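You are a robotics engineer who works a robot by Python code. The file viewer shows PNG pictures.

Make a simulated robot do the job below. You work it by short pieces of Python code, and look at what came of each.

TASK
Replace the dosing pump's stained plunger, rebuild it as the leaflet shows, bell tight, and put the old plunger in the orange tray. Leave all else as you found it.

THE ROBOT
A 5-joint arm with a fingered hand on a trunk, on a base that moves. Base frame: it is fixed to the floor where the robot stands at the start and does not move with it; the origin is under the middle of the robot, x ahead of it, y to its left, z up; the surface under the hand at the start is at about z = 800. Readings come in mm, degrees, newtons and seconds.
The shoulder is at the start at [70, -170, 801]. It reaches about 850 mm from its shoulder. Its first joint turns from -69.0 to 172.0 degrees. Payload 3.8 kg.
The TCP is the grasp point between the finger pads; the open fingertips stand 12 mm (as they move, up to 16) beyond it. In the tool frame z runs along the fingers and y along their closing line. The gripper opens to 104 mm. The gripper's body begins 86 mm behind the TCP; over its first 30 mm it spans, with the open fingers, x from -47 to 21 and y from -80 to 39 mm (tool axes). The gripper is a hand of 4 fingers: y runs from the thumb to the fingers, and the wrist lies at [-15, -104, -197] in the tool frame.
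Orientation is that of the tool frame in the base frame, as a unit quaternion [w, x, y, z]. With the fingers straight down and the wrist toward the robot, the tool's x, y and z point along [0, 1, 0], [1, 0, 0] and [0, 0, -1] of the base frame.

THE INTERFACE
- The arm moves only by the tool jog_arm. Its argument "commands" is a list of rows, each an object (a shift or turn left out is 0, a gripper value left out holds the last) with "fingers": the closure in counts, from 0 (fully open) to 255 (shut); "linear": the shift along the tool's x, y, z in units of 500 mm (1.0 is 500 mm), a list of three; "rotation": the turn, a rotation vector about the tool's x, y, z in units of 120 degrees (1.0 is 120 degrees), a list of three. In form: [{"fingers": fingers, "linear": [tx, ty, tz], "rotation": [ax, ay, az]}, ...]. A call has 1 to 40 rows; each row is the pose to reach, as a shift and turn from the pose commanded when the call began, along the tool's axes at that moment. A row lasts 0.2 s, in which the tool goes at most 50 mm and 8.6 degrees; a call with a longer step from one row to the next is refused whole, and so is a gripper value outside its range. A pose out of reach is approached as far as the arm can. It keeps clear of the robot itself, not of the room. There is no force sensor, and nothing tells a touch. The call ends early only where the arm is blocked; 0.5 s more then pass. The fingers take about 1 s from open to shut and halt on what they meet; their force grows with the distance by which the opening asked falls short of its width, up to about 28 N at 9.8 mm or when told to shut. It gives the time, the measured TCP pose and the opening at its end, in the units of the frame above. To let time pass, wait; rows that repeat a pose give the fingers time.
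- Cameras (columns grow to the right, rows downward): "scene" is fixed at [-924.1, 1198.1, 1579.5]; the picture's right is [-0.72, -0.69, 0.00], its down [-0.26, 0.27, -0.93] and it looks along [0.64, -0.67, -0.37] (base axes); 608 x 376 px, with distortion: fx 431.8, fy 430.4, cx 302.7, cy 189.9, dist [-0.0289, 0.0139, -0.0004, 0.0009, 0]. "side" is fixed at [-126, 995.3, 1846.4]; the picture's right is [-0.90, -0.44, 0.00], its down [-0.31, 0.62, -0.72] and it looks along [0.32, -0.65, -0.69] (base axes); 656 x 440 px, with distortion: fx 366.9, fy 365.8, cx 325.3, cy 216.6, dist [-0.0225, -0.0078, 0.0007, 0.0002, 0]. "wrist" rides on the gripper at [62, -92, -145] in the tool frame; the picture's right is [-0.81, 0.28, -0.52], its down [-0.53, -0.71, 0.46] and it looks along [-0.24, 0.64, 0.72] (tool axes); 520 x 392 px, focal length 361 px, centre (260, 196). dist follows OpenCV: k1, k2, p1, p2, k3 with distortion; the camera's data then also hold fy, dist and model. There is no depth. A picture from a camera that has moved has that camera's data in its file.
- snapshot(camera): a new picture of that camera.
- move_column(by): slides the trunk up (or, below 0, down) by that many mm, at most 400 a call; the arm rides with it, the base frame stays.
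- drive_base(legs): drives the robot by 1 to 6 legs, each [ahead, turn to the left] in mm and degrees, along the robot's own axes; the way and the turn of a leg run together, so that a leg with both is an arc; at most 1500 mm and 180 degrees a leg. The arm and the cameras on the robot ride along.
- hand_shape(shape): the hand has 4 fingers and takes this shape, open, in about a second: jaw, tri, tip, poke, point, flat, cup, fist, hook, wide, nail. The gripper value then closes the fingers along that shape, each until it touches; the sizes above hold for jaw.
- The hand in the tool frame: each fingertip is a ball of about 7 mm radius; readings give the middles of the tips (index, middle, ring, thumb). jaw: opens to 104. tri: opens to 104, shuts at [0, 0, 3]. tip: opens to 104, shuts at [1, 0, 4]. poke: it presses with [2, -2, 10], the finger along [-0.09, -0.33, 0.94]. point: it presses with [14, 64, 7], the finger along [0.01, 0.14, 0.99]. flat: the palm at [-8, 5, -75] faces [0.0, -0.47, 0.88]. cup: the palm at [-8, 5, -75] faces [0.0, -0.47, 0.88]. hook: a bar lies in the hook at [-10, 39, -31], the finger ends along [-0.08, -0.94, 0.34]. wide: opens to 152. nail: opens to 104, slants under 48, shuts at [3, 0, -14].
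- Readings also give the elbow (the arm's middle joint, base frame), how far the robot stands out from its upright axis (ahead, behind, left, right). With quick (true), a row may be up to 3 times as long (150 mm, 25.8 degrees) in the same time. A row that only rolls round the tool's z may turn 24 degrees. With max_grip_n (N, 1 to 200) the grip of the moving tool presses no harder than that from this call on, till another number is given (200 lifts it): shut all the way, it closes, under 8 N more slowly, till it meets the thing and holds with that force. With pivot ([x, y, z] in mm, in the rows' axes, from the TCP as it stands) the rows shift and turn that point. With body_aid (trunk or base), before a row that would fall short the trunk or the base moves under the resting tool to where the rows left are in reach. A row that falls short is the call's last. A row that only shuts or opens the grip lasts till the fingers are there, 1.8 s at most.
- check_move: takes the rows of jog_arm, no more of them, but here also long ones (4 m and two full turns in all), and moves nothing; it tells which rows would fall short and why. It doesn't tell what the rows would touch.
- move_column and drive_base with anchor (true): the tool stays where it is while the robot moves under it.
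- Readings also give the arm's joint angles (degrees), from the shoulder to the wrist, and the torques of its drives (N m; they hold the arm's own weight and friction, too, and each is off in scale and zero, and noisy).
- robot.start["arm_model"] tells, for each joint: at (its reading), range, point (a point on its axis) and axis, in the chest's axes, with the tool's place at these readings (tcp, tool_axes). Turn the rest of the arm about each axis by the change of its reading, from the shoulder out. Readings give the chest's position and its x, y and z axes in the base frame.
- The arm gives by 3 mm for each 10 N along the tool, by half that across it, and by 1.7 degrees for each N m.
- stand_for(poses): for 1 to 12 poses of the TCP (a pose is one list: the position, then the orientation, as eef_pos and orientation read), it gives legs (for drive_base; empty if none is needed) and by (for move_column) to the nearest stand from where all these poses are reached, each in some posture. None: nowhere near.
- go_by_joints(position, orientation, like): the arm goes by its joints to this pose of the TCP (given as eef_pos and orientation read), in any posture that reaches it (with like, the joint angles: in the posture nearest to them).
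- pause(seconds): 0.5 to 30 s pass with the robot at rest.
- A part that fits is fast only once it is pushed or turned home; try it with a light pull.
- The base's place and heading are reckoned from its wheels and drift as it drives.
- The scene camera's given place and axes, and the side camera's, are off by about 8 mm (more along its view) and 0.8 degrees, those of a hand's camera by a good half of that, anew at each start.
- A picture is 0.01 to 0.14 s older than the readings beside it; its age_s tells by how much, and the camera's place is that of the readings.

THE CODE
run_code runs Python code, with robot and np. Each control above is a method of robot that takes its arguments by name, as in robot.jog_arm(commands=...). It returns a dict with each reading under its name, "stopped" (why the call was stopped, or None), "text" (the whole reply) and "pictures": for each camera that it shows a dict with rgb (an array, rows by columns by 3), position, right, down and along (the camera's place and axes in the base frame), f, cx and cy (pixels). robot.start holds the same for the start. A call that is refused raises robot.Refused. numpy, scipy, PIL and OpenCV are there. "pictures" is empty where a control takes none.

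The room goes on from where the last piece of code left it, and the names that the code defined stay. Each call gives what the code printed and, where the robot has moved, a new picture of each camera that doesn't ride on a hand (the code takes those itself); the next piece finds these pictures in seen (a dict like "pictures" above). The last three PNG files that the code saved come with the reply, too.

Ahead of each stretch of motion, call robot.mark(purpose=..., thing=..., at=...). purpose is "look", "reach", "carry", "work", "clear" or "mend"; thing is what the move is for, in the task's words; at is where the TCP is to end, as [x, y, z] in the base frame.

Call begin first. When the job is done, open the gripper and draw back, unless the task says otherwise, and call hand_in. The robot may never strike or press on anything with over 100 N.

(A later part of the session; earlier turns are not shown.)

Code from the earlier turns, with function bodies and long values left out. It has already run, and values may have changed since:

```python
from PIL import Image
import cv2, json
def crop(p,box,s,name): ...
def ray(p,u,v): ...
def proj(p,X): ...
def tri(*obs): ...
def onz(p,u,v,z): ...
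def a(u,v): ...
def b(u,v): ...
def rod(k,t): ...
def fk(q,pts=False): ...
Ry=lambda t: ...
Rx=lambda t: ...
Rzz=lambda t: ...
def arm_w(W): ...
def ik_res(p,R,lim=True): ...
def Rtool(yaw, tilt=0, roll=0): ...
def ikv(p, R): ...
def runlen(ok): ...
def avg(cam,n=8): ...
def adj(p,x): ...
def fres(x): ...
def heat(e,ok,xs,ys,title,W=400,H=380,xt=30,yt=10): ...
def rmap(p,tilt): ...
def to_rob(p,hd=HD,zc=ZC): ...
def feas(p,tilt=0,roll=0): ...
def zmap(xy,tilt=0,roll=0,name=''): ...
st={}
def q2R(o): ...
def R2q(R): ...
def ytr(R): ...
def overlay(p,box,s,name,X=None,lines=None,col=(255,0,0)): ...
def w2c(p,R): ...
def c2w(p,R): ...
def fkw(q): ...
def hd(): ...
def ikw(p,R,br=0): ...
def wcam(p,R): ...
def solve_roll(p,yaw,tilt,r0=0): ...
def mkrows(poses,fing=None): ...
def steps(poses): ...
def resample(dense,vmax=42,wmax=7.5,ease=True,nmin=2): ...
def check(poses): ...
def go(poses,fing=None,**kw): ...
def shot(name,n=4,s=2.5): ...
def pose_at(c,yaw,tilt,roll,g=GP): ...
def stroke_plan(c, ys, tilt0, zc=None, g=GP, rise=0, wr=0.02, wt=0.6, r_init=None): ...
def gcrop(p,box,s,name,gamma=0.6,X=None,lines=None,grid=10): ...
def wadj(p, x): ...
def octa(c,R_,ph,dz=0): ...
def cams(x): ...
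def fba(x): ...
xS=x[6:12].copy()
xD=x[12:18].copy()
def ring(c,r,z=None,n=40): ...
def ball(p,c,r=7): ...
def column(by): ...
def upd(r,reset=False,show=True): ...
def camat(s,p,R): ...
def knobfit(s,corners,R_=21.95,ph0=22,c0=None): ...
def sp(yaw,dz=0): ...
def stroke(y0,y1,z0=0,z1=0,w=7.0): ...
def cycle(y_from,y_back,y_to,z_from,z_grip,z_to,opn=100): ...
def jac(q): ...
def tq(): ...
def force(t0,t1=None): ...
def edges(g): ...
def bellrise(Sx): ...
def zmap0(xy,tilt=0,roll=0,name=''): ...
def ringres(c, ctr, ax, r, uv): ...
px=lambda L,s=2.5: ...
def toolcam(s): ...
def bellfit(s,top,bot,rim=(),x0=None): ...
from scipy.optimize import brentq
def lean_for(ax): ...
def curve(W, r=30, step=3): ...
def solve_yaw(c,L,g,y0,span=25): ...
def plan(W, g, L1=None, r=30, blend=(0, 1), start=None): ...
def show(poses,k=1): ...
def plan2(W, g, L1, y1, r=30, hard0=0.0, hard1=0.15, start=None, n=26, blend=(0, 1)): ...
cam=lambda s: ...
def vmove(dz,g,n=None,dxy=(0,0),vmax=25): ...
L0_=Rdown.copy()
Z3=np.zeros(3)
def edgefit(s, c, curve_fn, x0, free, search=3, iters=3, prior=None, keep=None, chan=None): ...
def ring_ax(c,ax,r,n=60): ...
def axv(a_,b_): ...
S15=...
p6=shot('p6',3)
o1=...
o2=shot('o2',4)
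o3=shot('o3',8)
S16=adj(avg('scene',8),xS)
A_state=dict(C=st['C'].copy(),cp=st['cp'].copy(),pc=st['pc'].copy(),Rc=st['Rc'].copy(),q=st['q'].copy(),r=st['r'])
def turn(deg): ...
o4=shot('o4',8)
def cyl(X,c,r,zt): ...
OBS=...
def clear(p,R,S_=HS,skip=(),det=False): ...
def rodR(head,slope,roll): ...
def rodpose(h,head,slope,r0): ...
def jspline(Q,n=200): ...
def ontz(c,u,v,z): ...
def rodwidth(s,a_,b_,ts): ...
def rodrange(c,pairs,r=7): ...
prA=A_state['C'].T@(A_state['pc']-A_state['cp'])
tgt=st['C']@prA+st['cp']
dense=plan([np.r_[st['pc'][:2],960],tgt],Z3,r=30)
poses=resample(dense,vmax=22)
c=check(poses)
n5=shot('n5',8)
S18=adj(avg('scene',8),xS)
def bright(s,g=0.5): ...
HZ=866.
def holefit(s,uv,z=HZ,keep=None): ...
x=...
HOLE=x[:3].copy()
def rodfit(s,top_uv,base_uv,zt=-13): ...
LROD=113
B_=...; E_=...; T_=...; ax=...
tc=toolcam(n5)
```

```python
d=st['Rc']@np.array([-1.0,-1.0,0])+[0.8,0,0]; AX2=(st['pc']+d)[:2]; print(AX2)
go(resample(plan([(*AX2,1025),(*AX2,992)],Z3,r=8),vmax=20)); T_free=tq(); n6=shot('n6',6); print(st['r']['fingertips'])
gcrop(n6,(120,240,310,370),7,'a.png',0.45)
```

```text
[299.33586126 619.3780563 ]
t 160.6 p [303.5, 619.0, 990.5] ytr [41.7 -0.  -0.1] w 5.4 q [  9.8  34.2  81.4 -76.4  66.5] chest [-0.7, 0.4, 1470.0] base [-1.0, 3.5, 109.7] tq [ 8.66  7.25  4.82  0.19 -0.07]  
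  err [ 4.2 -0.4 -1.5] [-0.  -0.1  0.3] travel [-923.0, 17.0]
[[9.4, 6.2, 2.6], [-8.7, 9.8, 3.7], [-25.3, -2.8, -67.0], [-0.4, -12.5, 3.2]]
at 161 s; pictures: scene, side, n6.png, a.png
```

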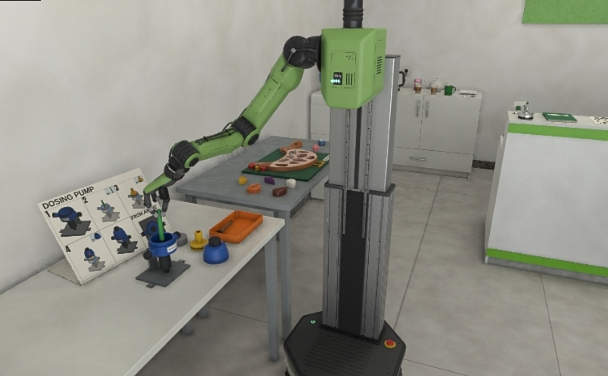

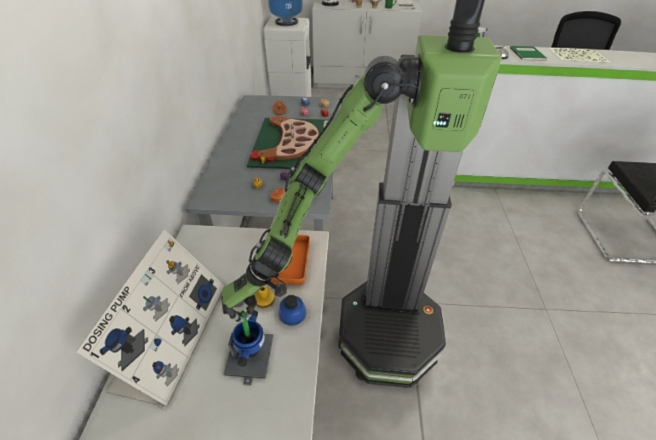

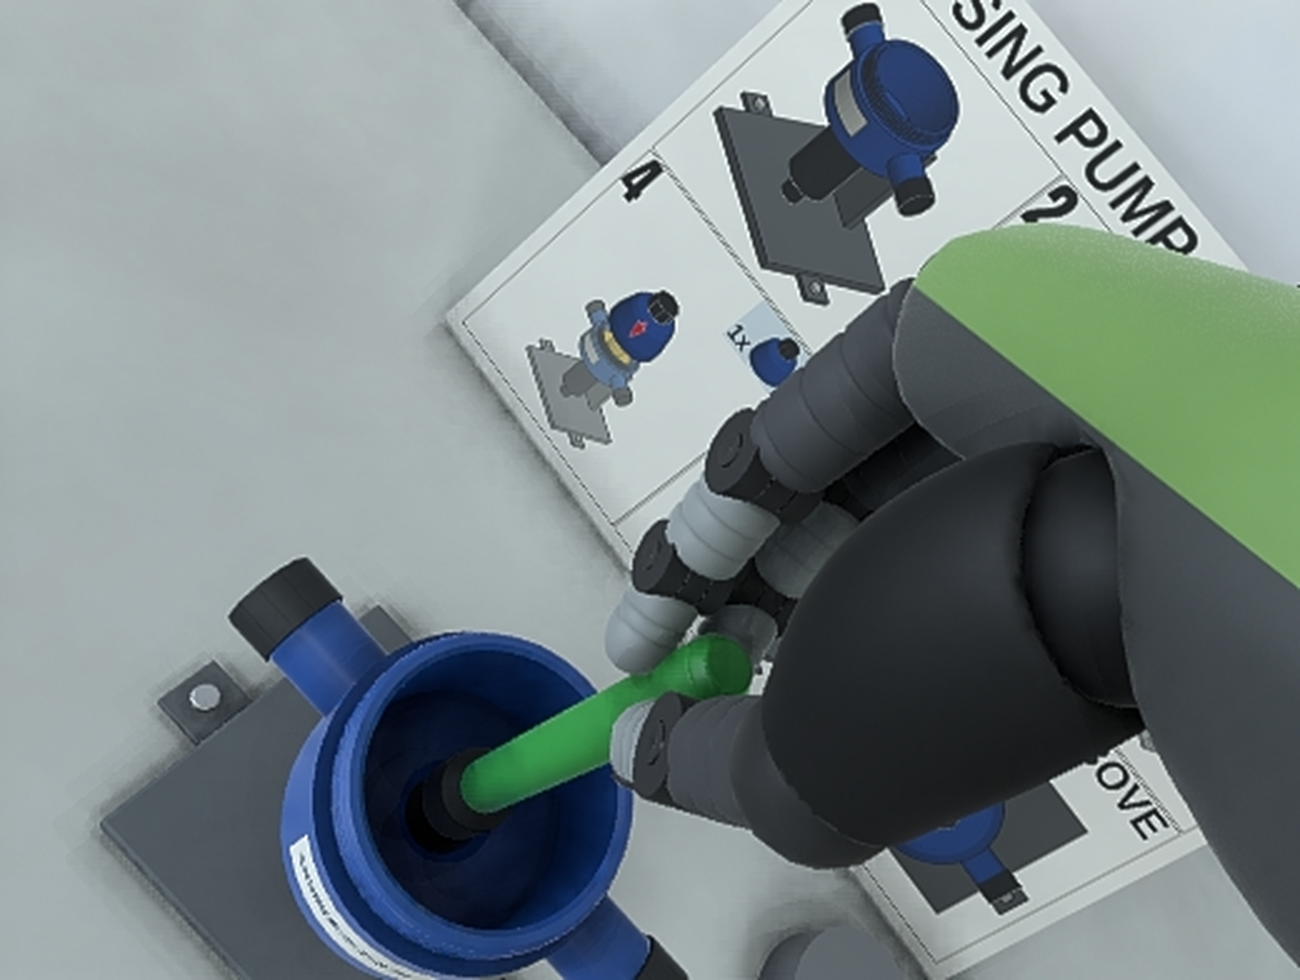

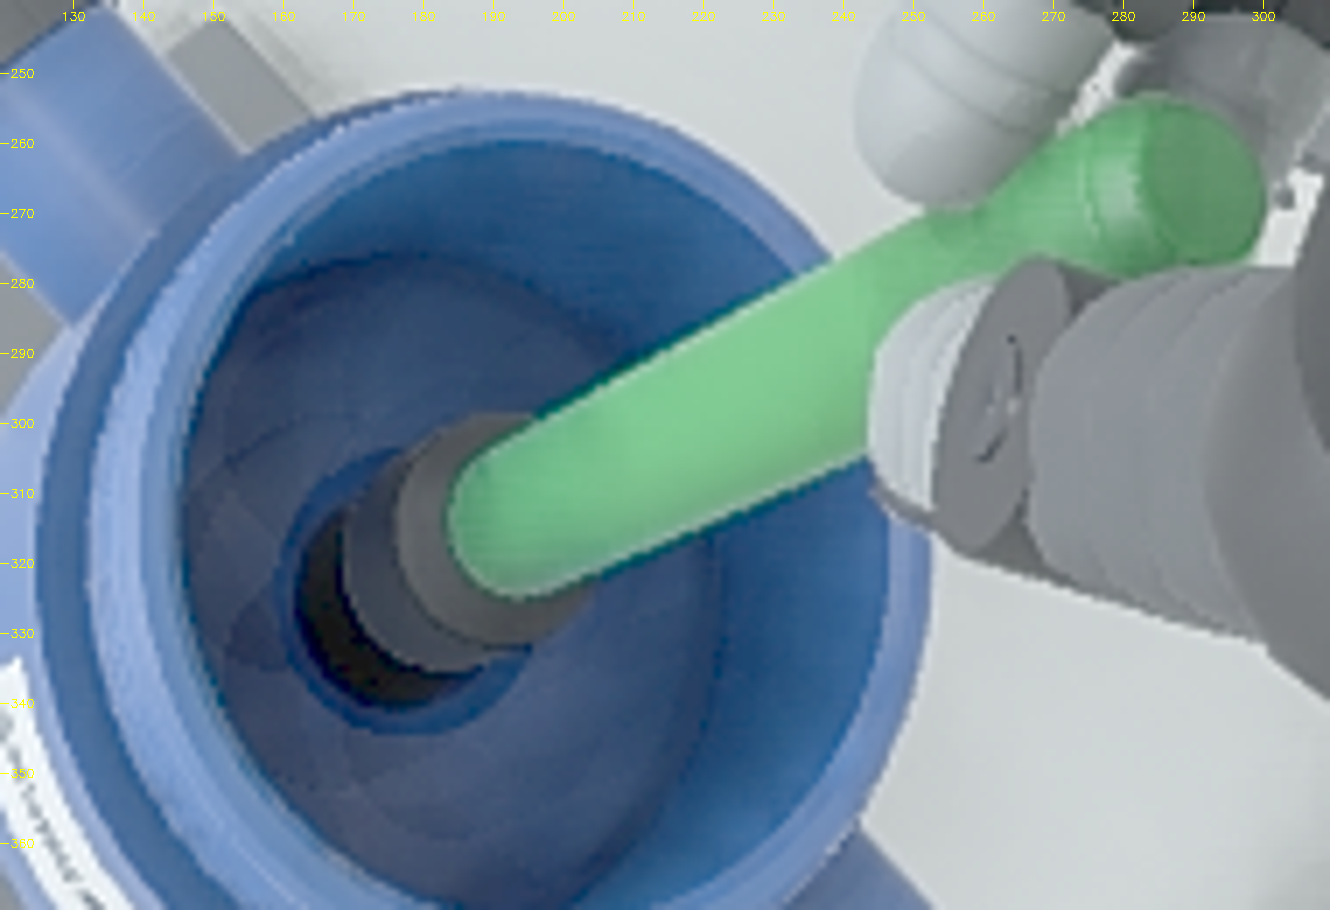

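```python
robot.mark(purpose='work',thing='new green plunger (push home in the bore)',at=[305,619,917])
e1=AX2+(st['Rc']@np.array([0.2,-1.6,0]))[:2]; e2=AX2+[1.2,0.2]
def vposes(L,g=Z3,lean=None):
    y=ytr(st['Rc'])[0]; lean=Rzz(-np.radians(y))@st['Rc'] if lean is None else lean; out=[]
    for c in L:
        y=solve_yaw(c,lean,g,y); R=Rzz(np.radians(y))@lean; out.append((np.array(c,float)-R@g,R))
    return out
L=[(*e1,989),(*e1,984),(*e1,978),(*e1,970),(*(e1*.7+e2*.3),960),(*(e1*.4+e2*.6),948),(*e2,937),(*e2,928)]
go(vposes(L)); print(force(T_free),st['r']['fingertips']); n7=shot('n7',4); T_free=tq()
Image.fromarray(np.hstack([gcrop(s,(170,200,330,360),4.5,None,0.5) for s in (o2,n7)])).save('a.png')
```

```text
t 162.7 p [304.5, 618.1, 927.2] ytr [51.5 -0.2 -0.4] w 5.4 q [  9.   31.5  69.9 -59.1  58.5] chest [-0.9, 0.6, 1470.0] base [-1.0, 3.5, 109.7] tq [ 7.74  7.54  4.8   0.35 -0.01]  
  err [ 4.  -1.5 -0.8] [-0.1 -0.4  0.2] travel [-923.0, 17.0]
[ 0.31  1.35 -1.19 -0.03] [[9.4, 6.2, 2.6], [-8.7, 9.8, 3.7], [-25.3, -2.8, -67.0], [-0.4, -12.5, 3.2]]
at 163 s; pictures: scene, side, n7.png, a.png
```

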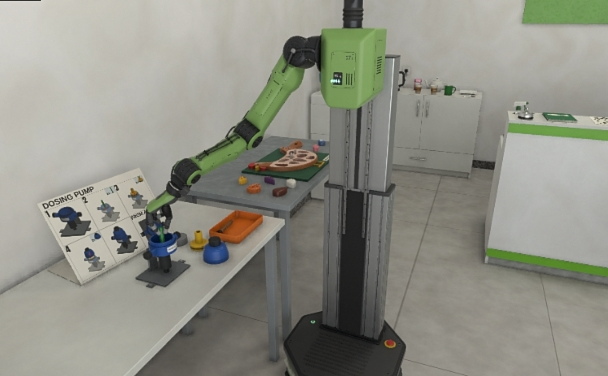

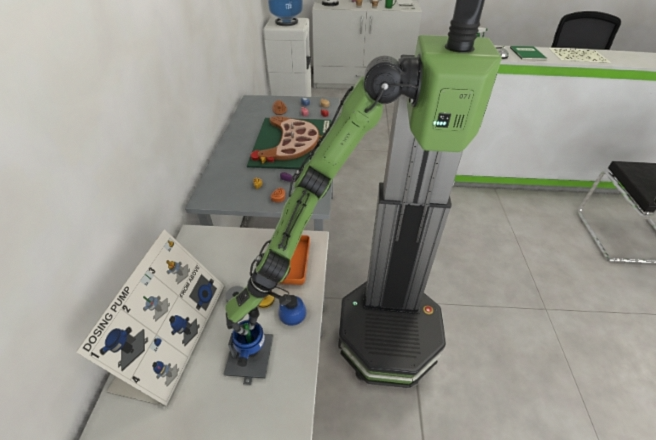

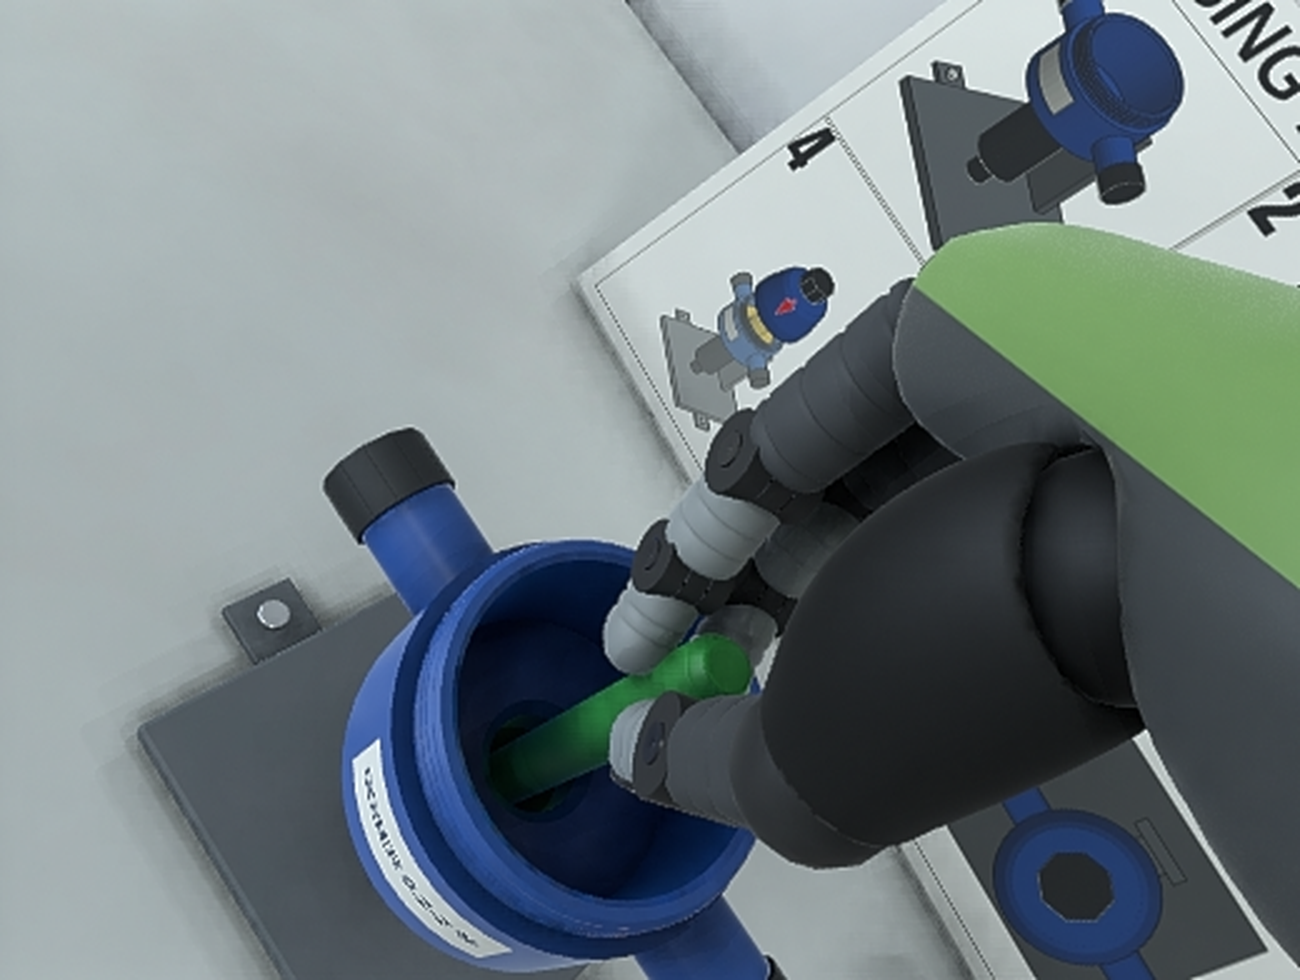

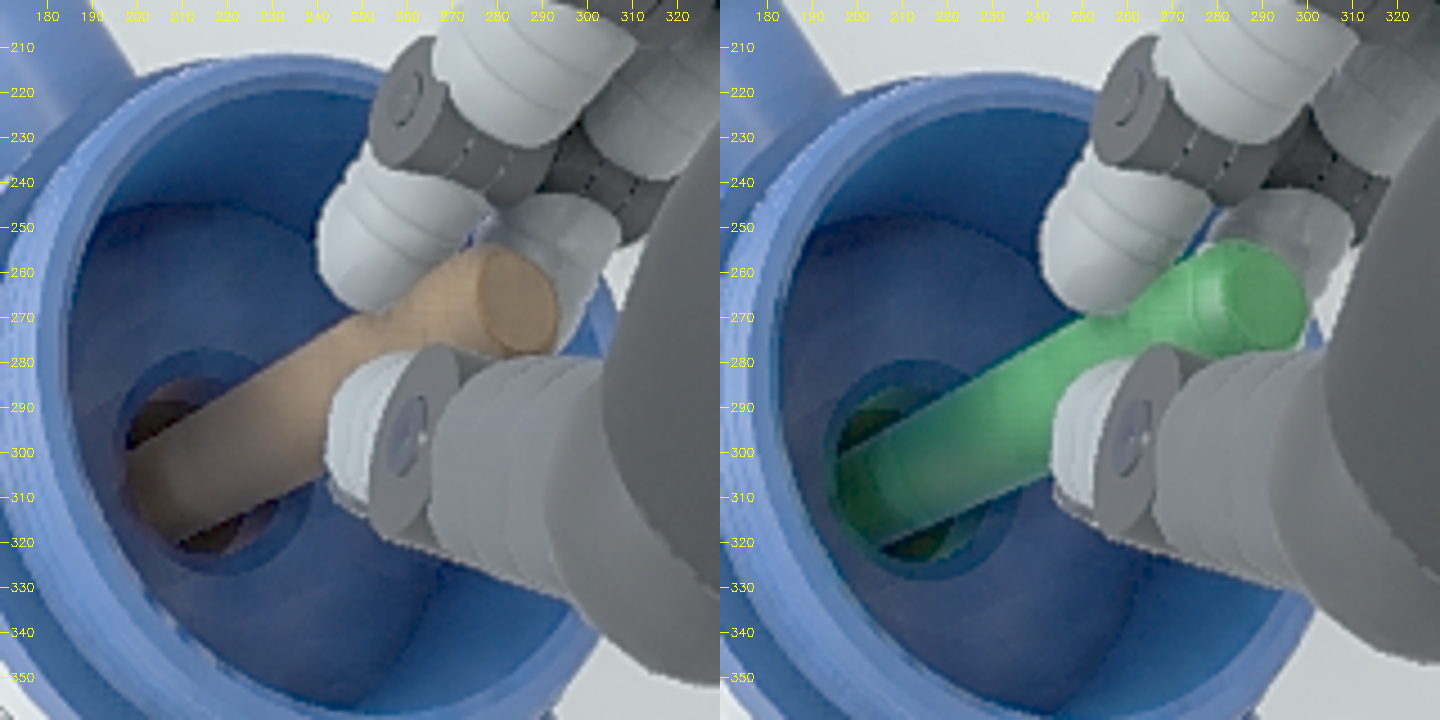

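```python
go(vposes([(*e2,923),(*e2,919),(*e2,916.5),(*e2,915.5)])); print(force(T_free),st['r']['fingertips']); n8=shot('n8',4)
def topheight(s,uv):
    # height of the rod's top over the bore mouth, along the rod's own axis
    x,n,m=holefit(s,proj(cam(s),np.r_[st['p'][:2]+[-1,1],HZ])[0],keep=lambda k,u:True); return x
Image.fromarray(np.hstack([gcrop(s,(170,200,330,360),4.5,None,0.5) for s in (o2,n8)])).save('a.png')
```

```text
t 163.9 p [304.6, 619.6, 916.6] ytr [53.3 -0.1 -0.3] w 6.6 q [  9.4  30.9  67.3 -55.9  56.7] chest [-1.1, 0.1, 1470.1] base [-1.0, 3.5, 109.7] tq [ 6.42  6.11  3.46  0.18 -0.05]  
  err [4.1 0.  1.1] [-0.1 -0.3  0.2] travel [-923.0, 17.0]
[ 0.16  0.9  -4.98  0.02] [[9.4, 6.2, 2.6], [-9.6, 10.4, 3.1], [-25.3, -2.8, -67.0], [-0.4, -12.5, 3.2]]
at 164 s; pictures: scene, side, n8.png, a.png
```

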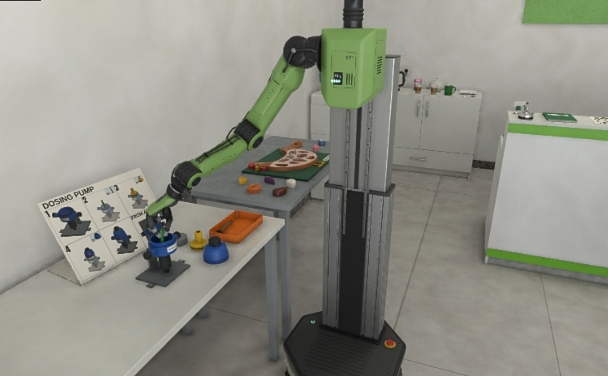

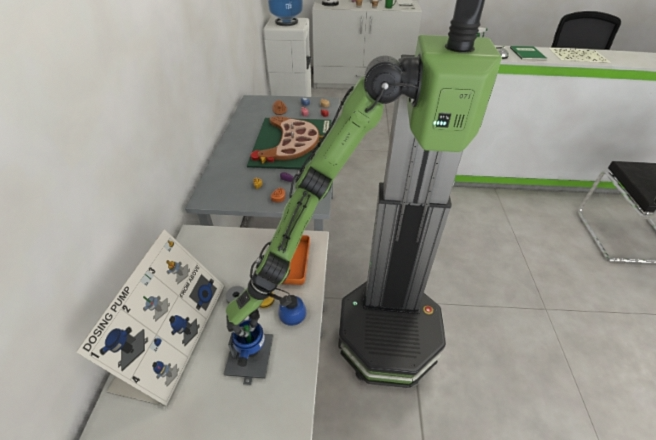

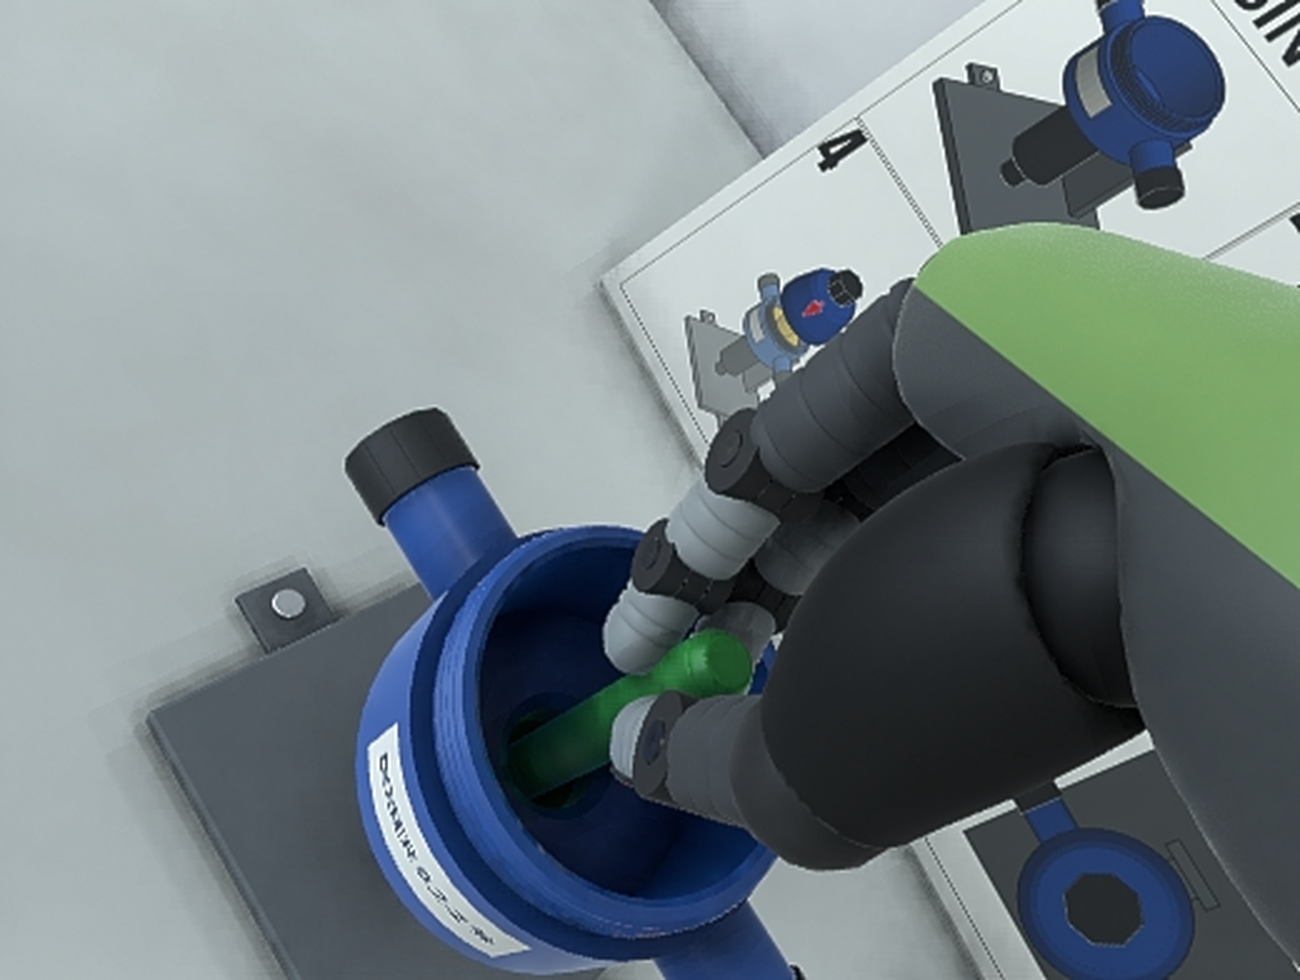

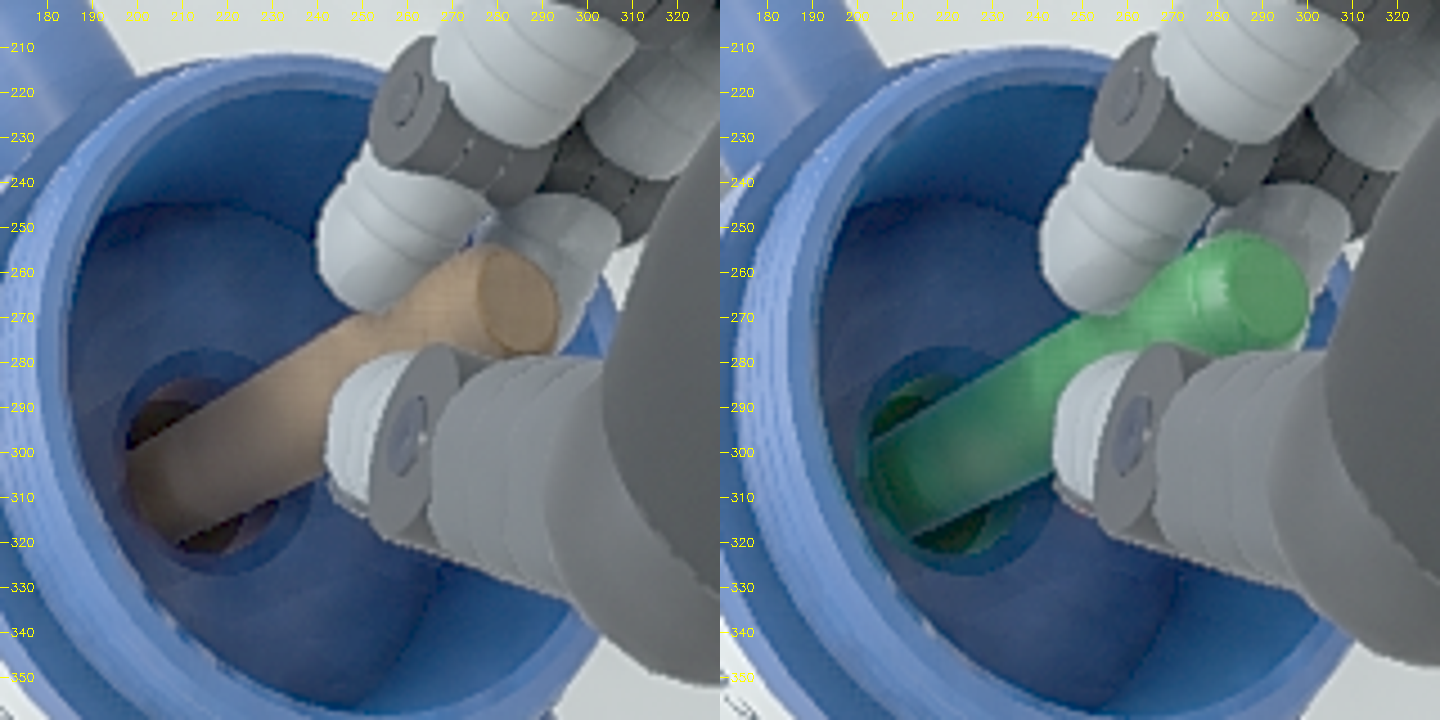

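```python
go(vposes([(*e2,913.5),(*e2,912.5)])); print(force(T_free)); n9=shot('n9',4)
go(vposes([(*e2,917),(*e2,920.5)])); print(force(T_free)); n10=shot('n10',4)
Image.fromarray(np.hstack([gcrop(s,(190,230,310,340),4.3,None,0.5) for s in (n8,n9,n10)])).save('a.png')
```

```text
t 164.5 p [304.2, 619.8, 915.3] ytr [53.7 -0.4 -0.2] w 6.6 q [  9.5  30.9  66.8 -55.   56.3] chest [0.8, 0.3, 1471.5] base [-1.0, 3.5, 109.7] tq [ 4.42  4.13  2.1  -0.07 -0.05]  
  err [3.7 0.2 2.8] [ 0.2 -0.4  0.2] travel [-923.0, 17.0]
[ -0.45   1.31 -10.29  -0.01]
t 165.4 p [305.3, 618.9, 921.0] ytr [52.8 -0.3 -0. ] w 6.5 q [  9.1  31.2  68.3 -56.7  57.5] chest [1.7, 0.6, 1470.3] base [-1.0, 3.5, 109.7] tq [ 8.4   7.27  4.22  0.33 -0.03]  
  err [ 4.8 -0.7  0.5] [ 0.2 -0.2  0.2] travel [-923.0, 17.0]
[ 0.69  0.9  -1.73  0.01]
at 165 s; pictures: scene, side, n9.png, n10.png, a.png
```

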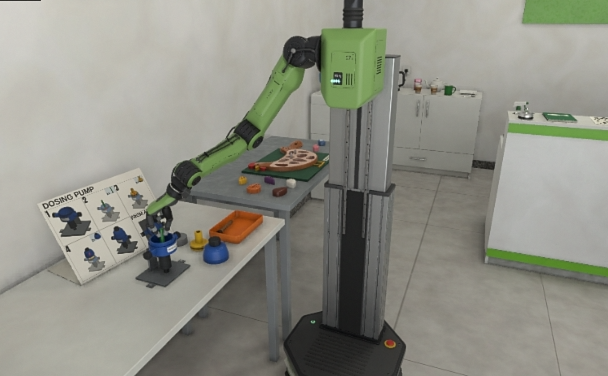

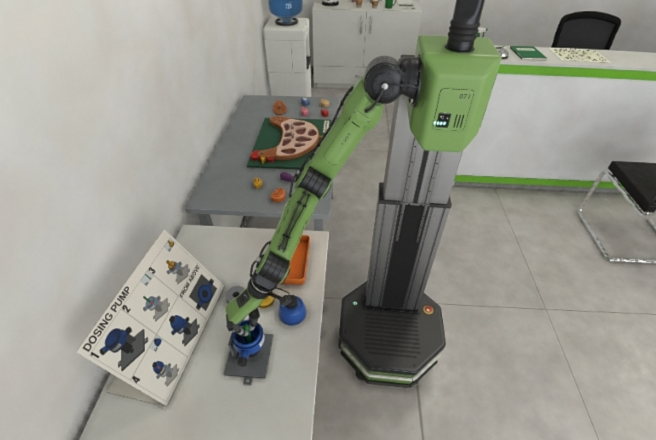

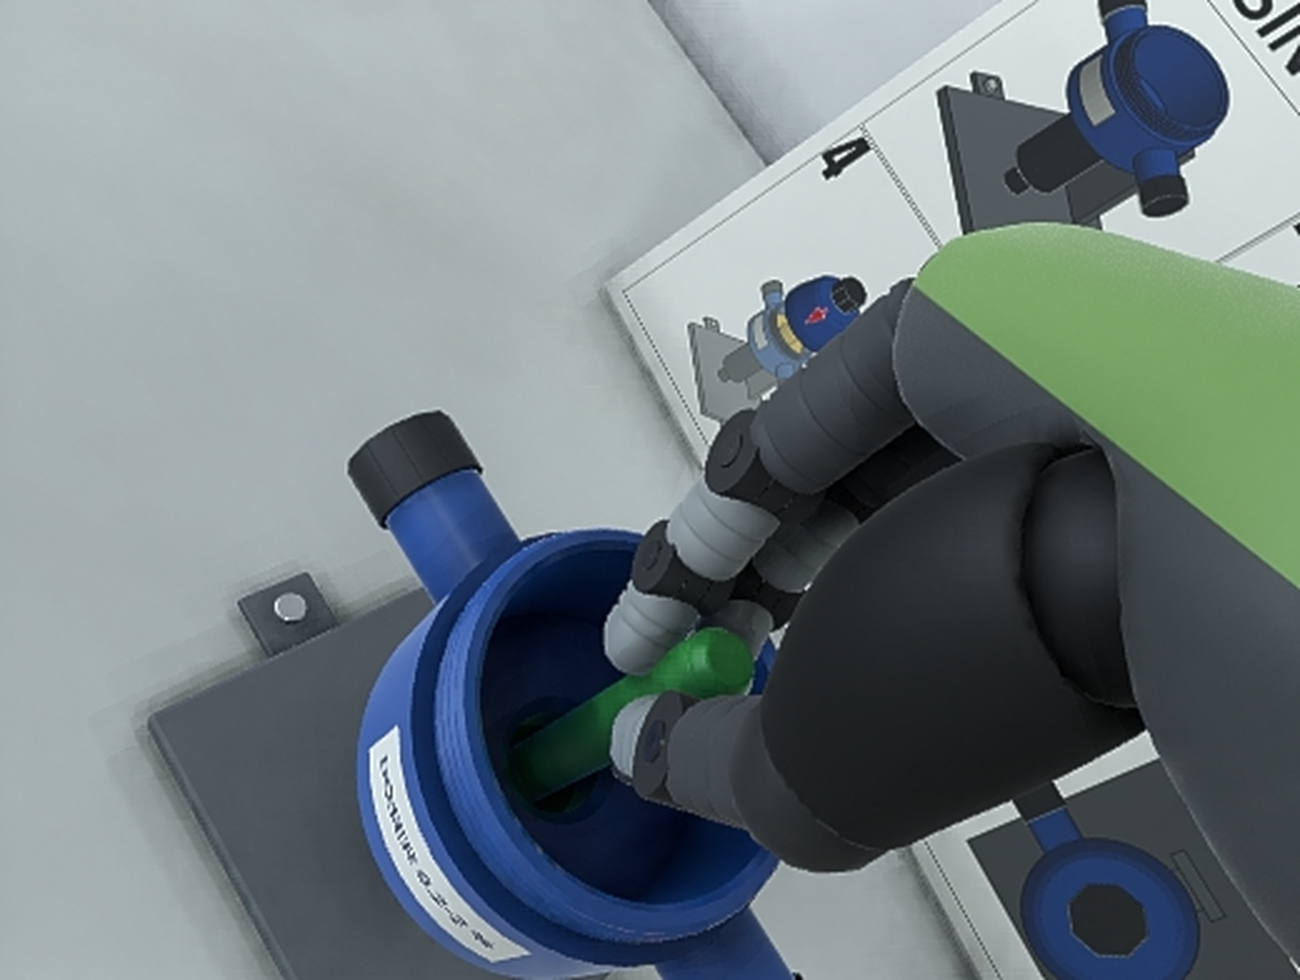

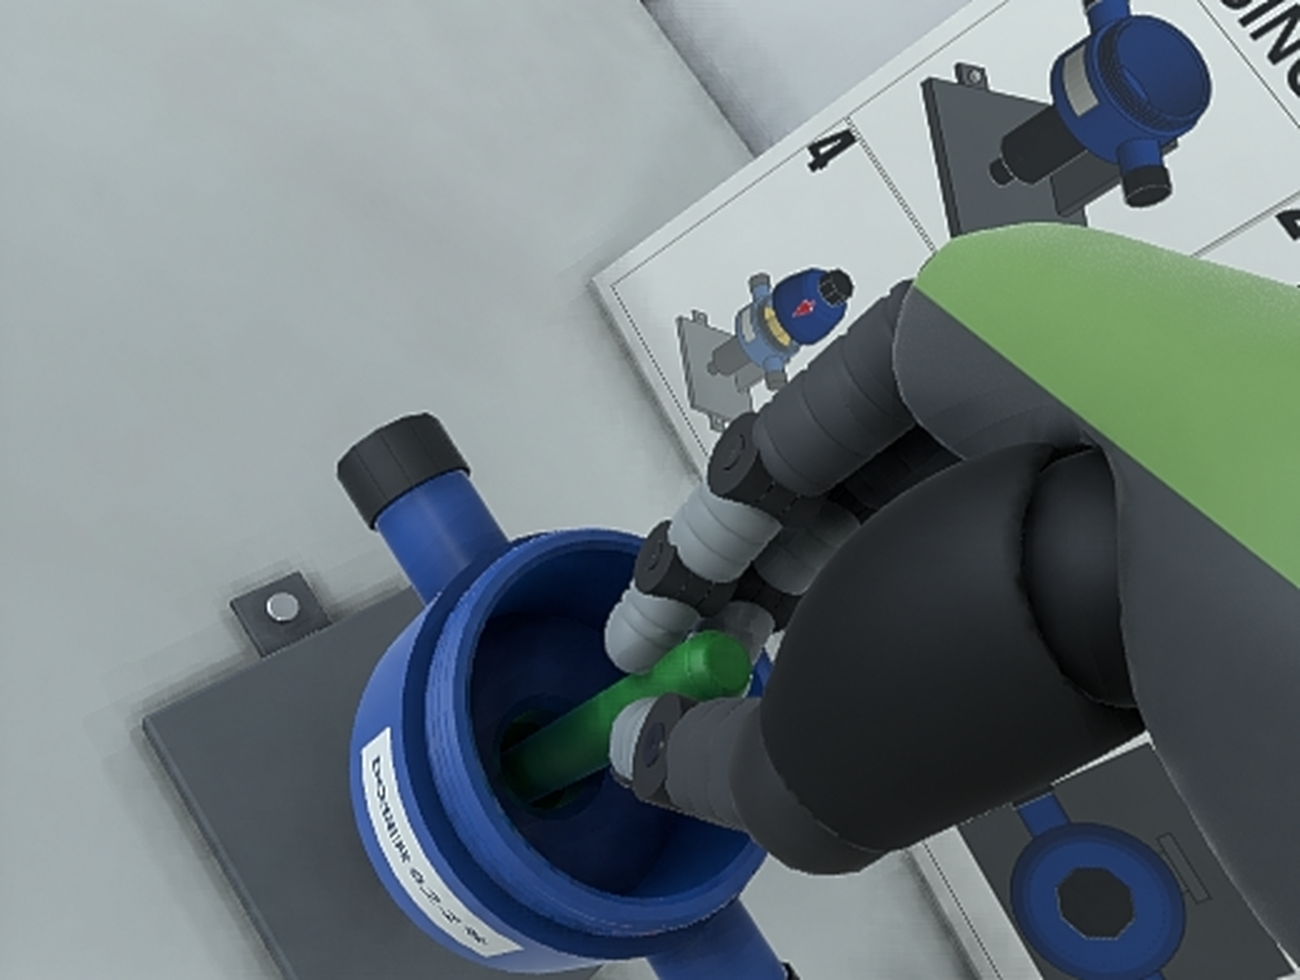

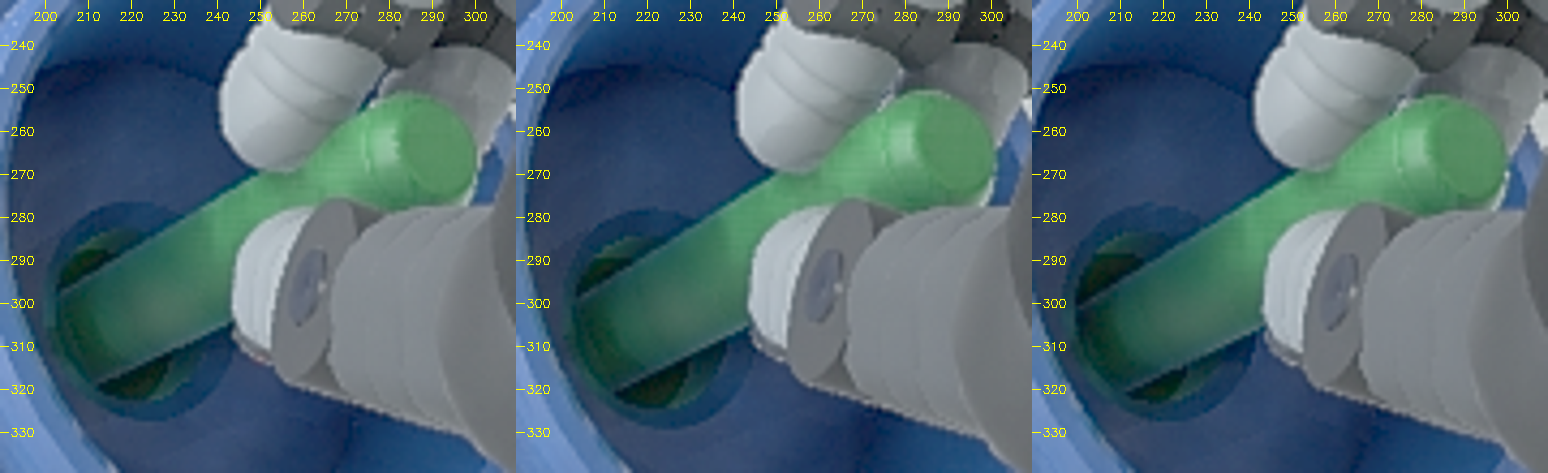

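```python
def track(a_,b_,box):
    # sub-pixel shift of a patch from picture a_ to b_
    A=cv2.cvtColor(bright(a_)['rgb'],cv2.COLOR_RGB2GRAY).astype(np.float32); B=cv2.cvtColor(bright(b_)['rgb'],cv2.COLOR_RGB2GRAY).astype(np.float32)
    T=A[box[1]:box[3],box[0]:box[2]]; W=np.array([[1,0,box[0]],[0,1,box[1]]],np.float32); m=12
    r=cv2.matchTemplate(B[max(0,box[1]-m):box[3]+m,box[0]-m:box[2]+m],T,cv2.TM_CCOEFF_NORMED); _,_,_,l=cv2.minMaxLoc(r); W[0,2]+=l[0]-m; W[1,2]+=l[1]-m
    try: _,W=cv2.findTransformECC(T,B,W,cv2.MOTION_TRANSLATION,(3,50,1e-5),None,3)
    except Exception: pass
    return np.array([W[0,2]-box[0],W[1,2]-box[1]])
def rel(a_,b_):
    t=track(a_,b_,(280,249,303,275)); h=track(a_,b_,(170,262,206,325)); return 'top',t.round(2),'pump',h.round(2),'rel',(t-h).round(2)
print(rel(n8,n9),rel(n8,n10))
go(vposes([(*e2,933),(*e2,948),(*e2,936),(*e2,924),(*e2,917),(*e2,913),(*e2,910.5),(*e2,910.5)]),255,max_grip_n=16); print(force(T_free),st['r']['fingertips']); n11=shot('n11',4); print(rel(n8,n11))
for z in (916,917.5,918.7):
    go(vposes([(*e2,z)])); s=shot('n12',4); f_=force(T_free); print(z,f_,rel(n8,s))
    if f_[2]>2.5: break
```

```text
('top', array([ 0.19, -0.64], dtype=float32), 'pump', array([0.54, 1.29], dtype=float32), 'rel', array([-0.35, -1.93], dtype=float32)) ('top', array([-0.36,  0.59], dtype=float32), 'pump', array([-3.45,  0.82], dtype=float32), 'rel', array([ 3.09, -0.23], dtype=float32))
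t 167.3 p [304.8, 620.8, 914.8] ytr [54.6 -0.5 -0.2] w 6.5 q [  9.6  30.8  66.4 -54.1  55.7] chest [-0.0, -1.3, 1470.4] base [-1.0, 3.5, 109.7] tq [ 4.17  3.3   1.18 -0.4  -0.15]  
  err [4.3 1.2 4.3] [ 0.3 -0.4  0.2] travel [-923.0, 17.0]
[ -0.2    0.43 -12.1    0.05] [[8.0, 5.6, 2.8], [-9.2, 10.0, 2.6], [-25.3, -2.8, -67.0], [0.6, -10.0, 2.6]]
('top', array([ 2.37, -0.94], dtype=float32), 'pump', array([2.31, 2.42], dtype=float32), 'rel', array([ 0.06, -3.36], dtype=float32))
t 168.0 p [301.1, 620.0, 915.7] ytr [53.7 -0.5 -0.1] w 6.1 q [  9.1  31.   67.4 -55.2  56.8] chest [0.5, -0.2, 1471.4] base [-1.0, 3.5, 109.7] tq [ 6.55  6.1   3.92  0.24 -0.03]  
  err [ 0.6  0.4 -0.3] [ 0.4 -0.3  0.7] travel [-923.0, 17.0]
916 [-0.52  0.48 -3.75  0.01] ('top', array([ 2.3 , -0.79], dtype=float32), 'pump', array([1.08, 0.96], dtype=float32), 'rel', array([ 1.22, -1.75], dtype=float32))
t 168.7 p [303.1, 619.2, 916.3] ytr [53.2 -0.3 -0. ] w 6.1 q [  9.1  31.   67.6 -55.7  57.2] chest [0.6, 0.1, 1471.5] base [-1.0, 3.5, 109.7] tq [ 8.2   7.02  4.08  0.27 -0.01]  
  err [ 2.6 -0.4 -1.2] [ 0.2 -0.2  0.2] travel [-923.0, 17.0]
917.5 [ 0.53  0.77 -2.17 -0.02] ('top', array([ 1.5 , -0.88], dtype=float32), 'pump', array([ 0.03, -0.66], dtype=float32), 'rel', array([ 1.48, -0.23], dtype=float32))
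t 169.1 p [305.0, 619.4, 917.3] ytr [53.  -0.4  0. ] w 7.1 q [  8.8  31.1  68.1 -56.   57.4] chest [0.7, 0.3, 1471.5] base [-1.0, 3.5, 109.7] tq [ 7.88  7.39  4.31  0.38 -0.01]  
  err [ 4.5 -0.2 -1.4] [ 0.3 -0.2  0.2] travel [-923.0, 17.0]
918.7 [ 0.64  1.17 -1.89  0.  ] ('top', array([1.38, 0.23], dtype=float32), 'pump', array([-1.21, -1.73], dtype=float32), 'rel', array([2.59, 1.96], dtype=float32))
at 169 s; pictures: scene, side, n11.png, n12.png
```

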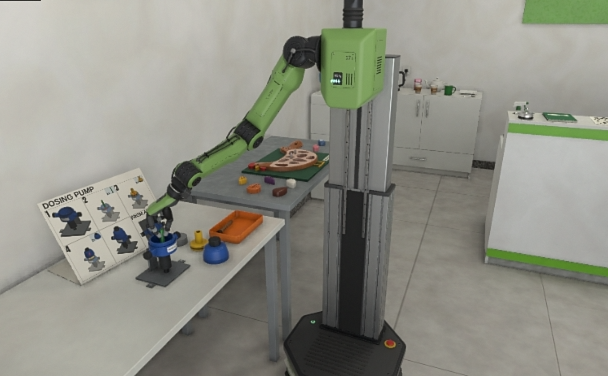

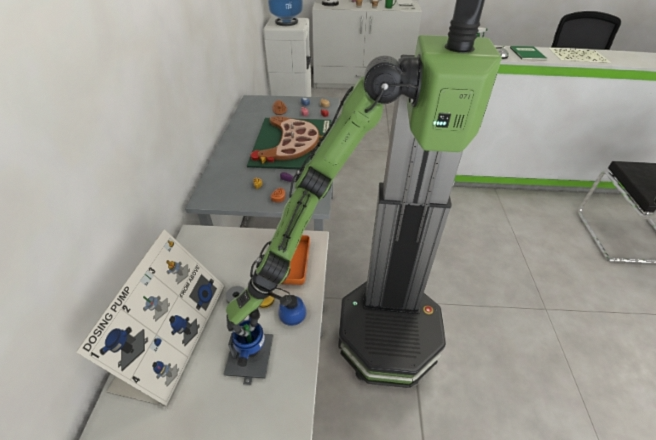

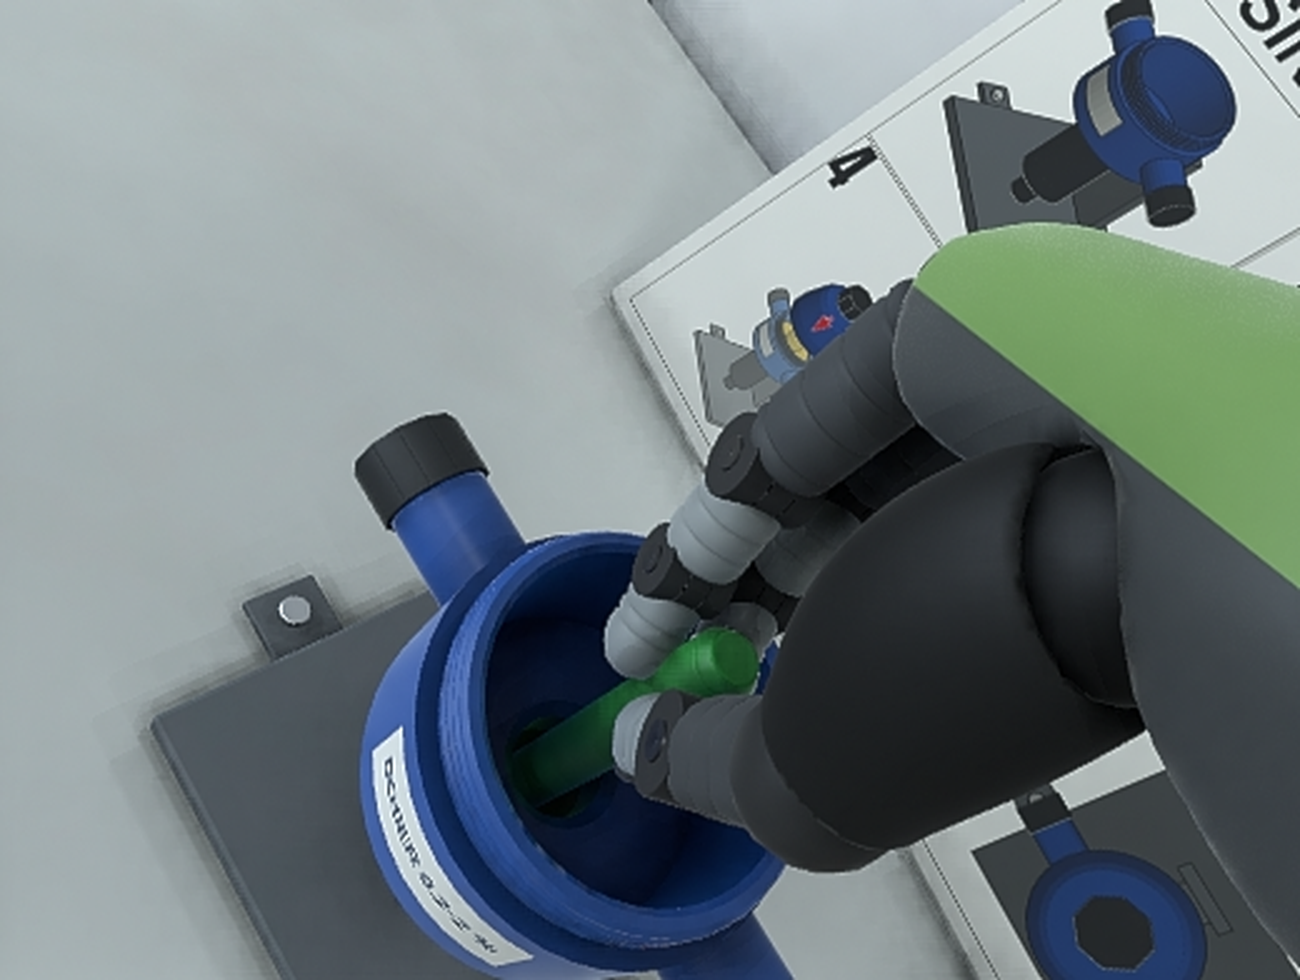

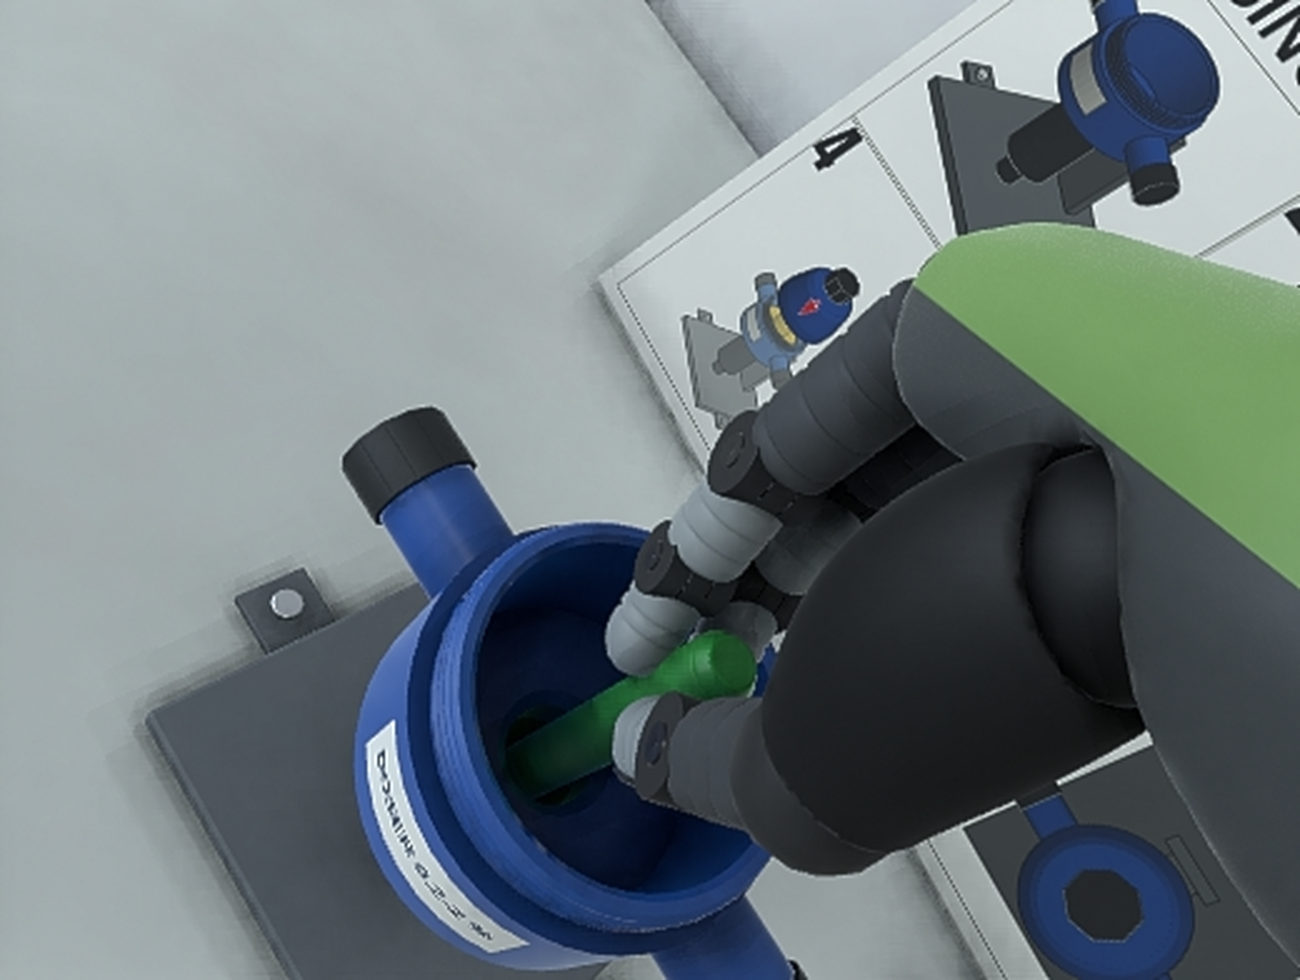

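```python
off=np.array([4.0,-0.3,0]); st['pc']=st['pc']+off; AX3=st['pc'][:2].copy(); print(AX3); DR=np.array([1.6,-0.45,0]); st['cp'][2]=1470.5
seat=vposes([(*AX3,916.5)])[0]
tgt=np.array([379.9,434.1,820.8])+DR
dense=plan2([(*AX3,972),(345,520,972),(tgt[0],tgt[1],905),tgt],Z3,L0_,66,r=[26,45,45],hard0=0.1,hard1=0.12,n=34,start=seat)
mv=resample(dense,vmax=34,wmax=7); poses=[seat,seat]+mv; OBS.pop('new'); OBS['rod']=((305.5,619),7,932)
print([(p.round().tolist(),clear(p,R,skip=('stem',))) for p,R in mv]); c=check(poses); print(c)
if c.startswith('every'):
    robot.mark(purpose='reach',thing='yellow piston',at=tgt.round().tolist())
    go(poses,[255,165]+[150]*4+[125]*(len(mv)-4)); q1_=shot('q1',6); print(st['r']['fingertips'])
    S19=adj(avg('scene',12),xS); D19=adj(avg('side',8),xD)
    A=np.hstack([gcrop(s,(148,220,176,250),20,None,0.8) for s in (S15,S19)]); Image.fromarray(A).save('b.png')
    Image.fromarray(np.hstack([gcrop(s,(150,210,320,380),4.3,None,0.7) for s in (p6,q1_)])).save('a.png')
```

```text
[304.53586126 619.2780563 ]
max e 0.01 max lean 2.4 ok True yaw [52.2 64.7]
[([305.0, 619.0, 927.0], (-3.6, 'rod')), ([305.0, 619.0, 951.0], (8.7, 'rod')), ([311.0, 602.0, 971.0], (28.3, 'rod')), ([323.0, 574.0, 972.0], (40.9, 'rod')), ([335.0, 545.0, 971.0], (62.1, 'pump')), ([347.0, 517.0, 963.0], (67.3, 'port')), ([357.0, 491.0, 949.0], (63.1, 'port')), ([367.0, 468.0, 932.0], (66.8, 'port')), ([373.0, 453.0, 917.0], (72.1, 'port')), ([378.0, 442.0, 900.0], (76.3, 'port')), ([381.0, 436.0, 881.0], (68.6, 'bell')), ([382.0, 434.0, 855.0], (54.5, 'bell')), ([382.0, 434.0, 832.0], (37.8, 'piston')), ([382.0, 434.0, 821.0], (26.8, 'piston'))]
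every row is in reach
t 173.9 p [381.3, 431.8, 819.2] ytr [65.   0.1 -0.1] w 51.3 q [-22.2  36.2  70.7 -26.4  65.2] chest [0.9, -0.1, 1471.5] base [-1.0, 3.5, 109.7] tq [ 1.34  6.65  3.07  0.24 -0.05]  
  err [-0.2 -1.9 -1.6] [-0.1 -0.1  0.3] travel [-923.0, 17.0]
[[8.8, 33.3, 2.4], [-8.8, 33.7, 4.3], [-25.1, -6.9, -54.7], [-0.8, -34.6, 3.6]]
at 174 s; pictures: scene, side, q1.png, b.png, a.png
```

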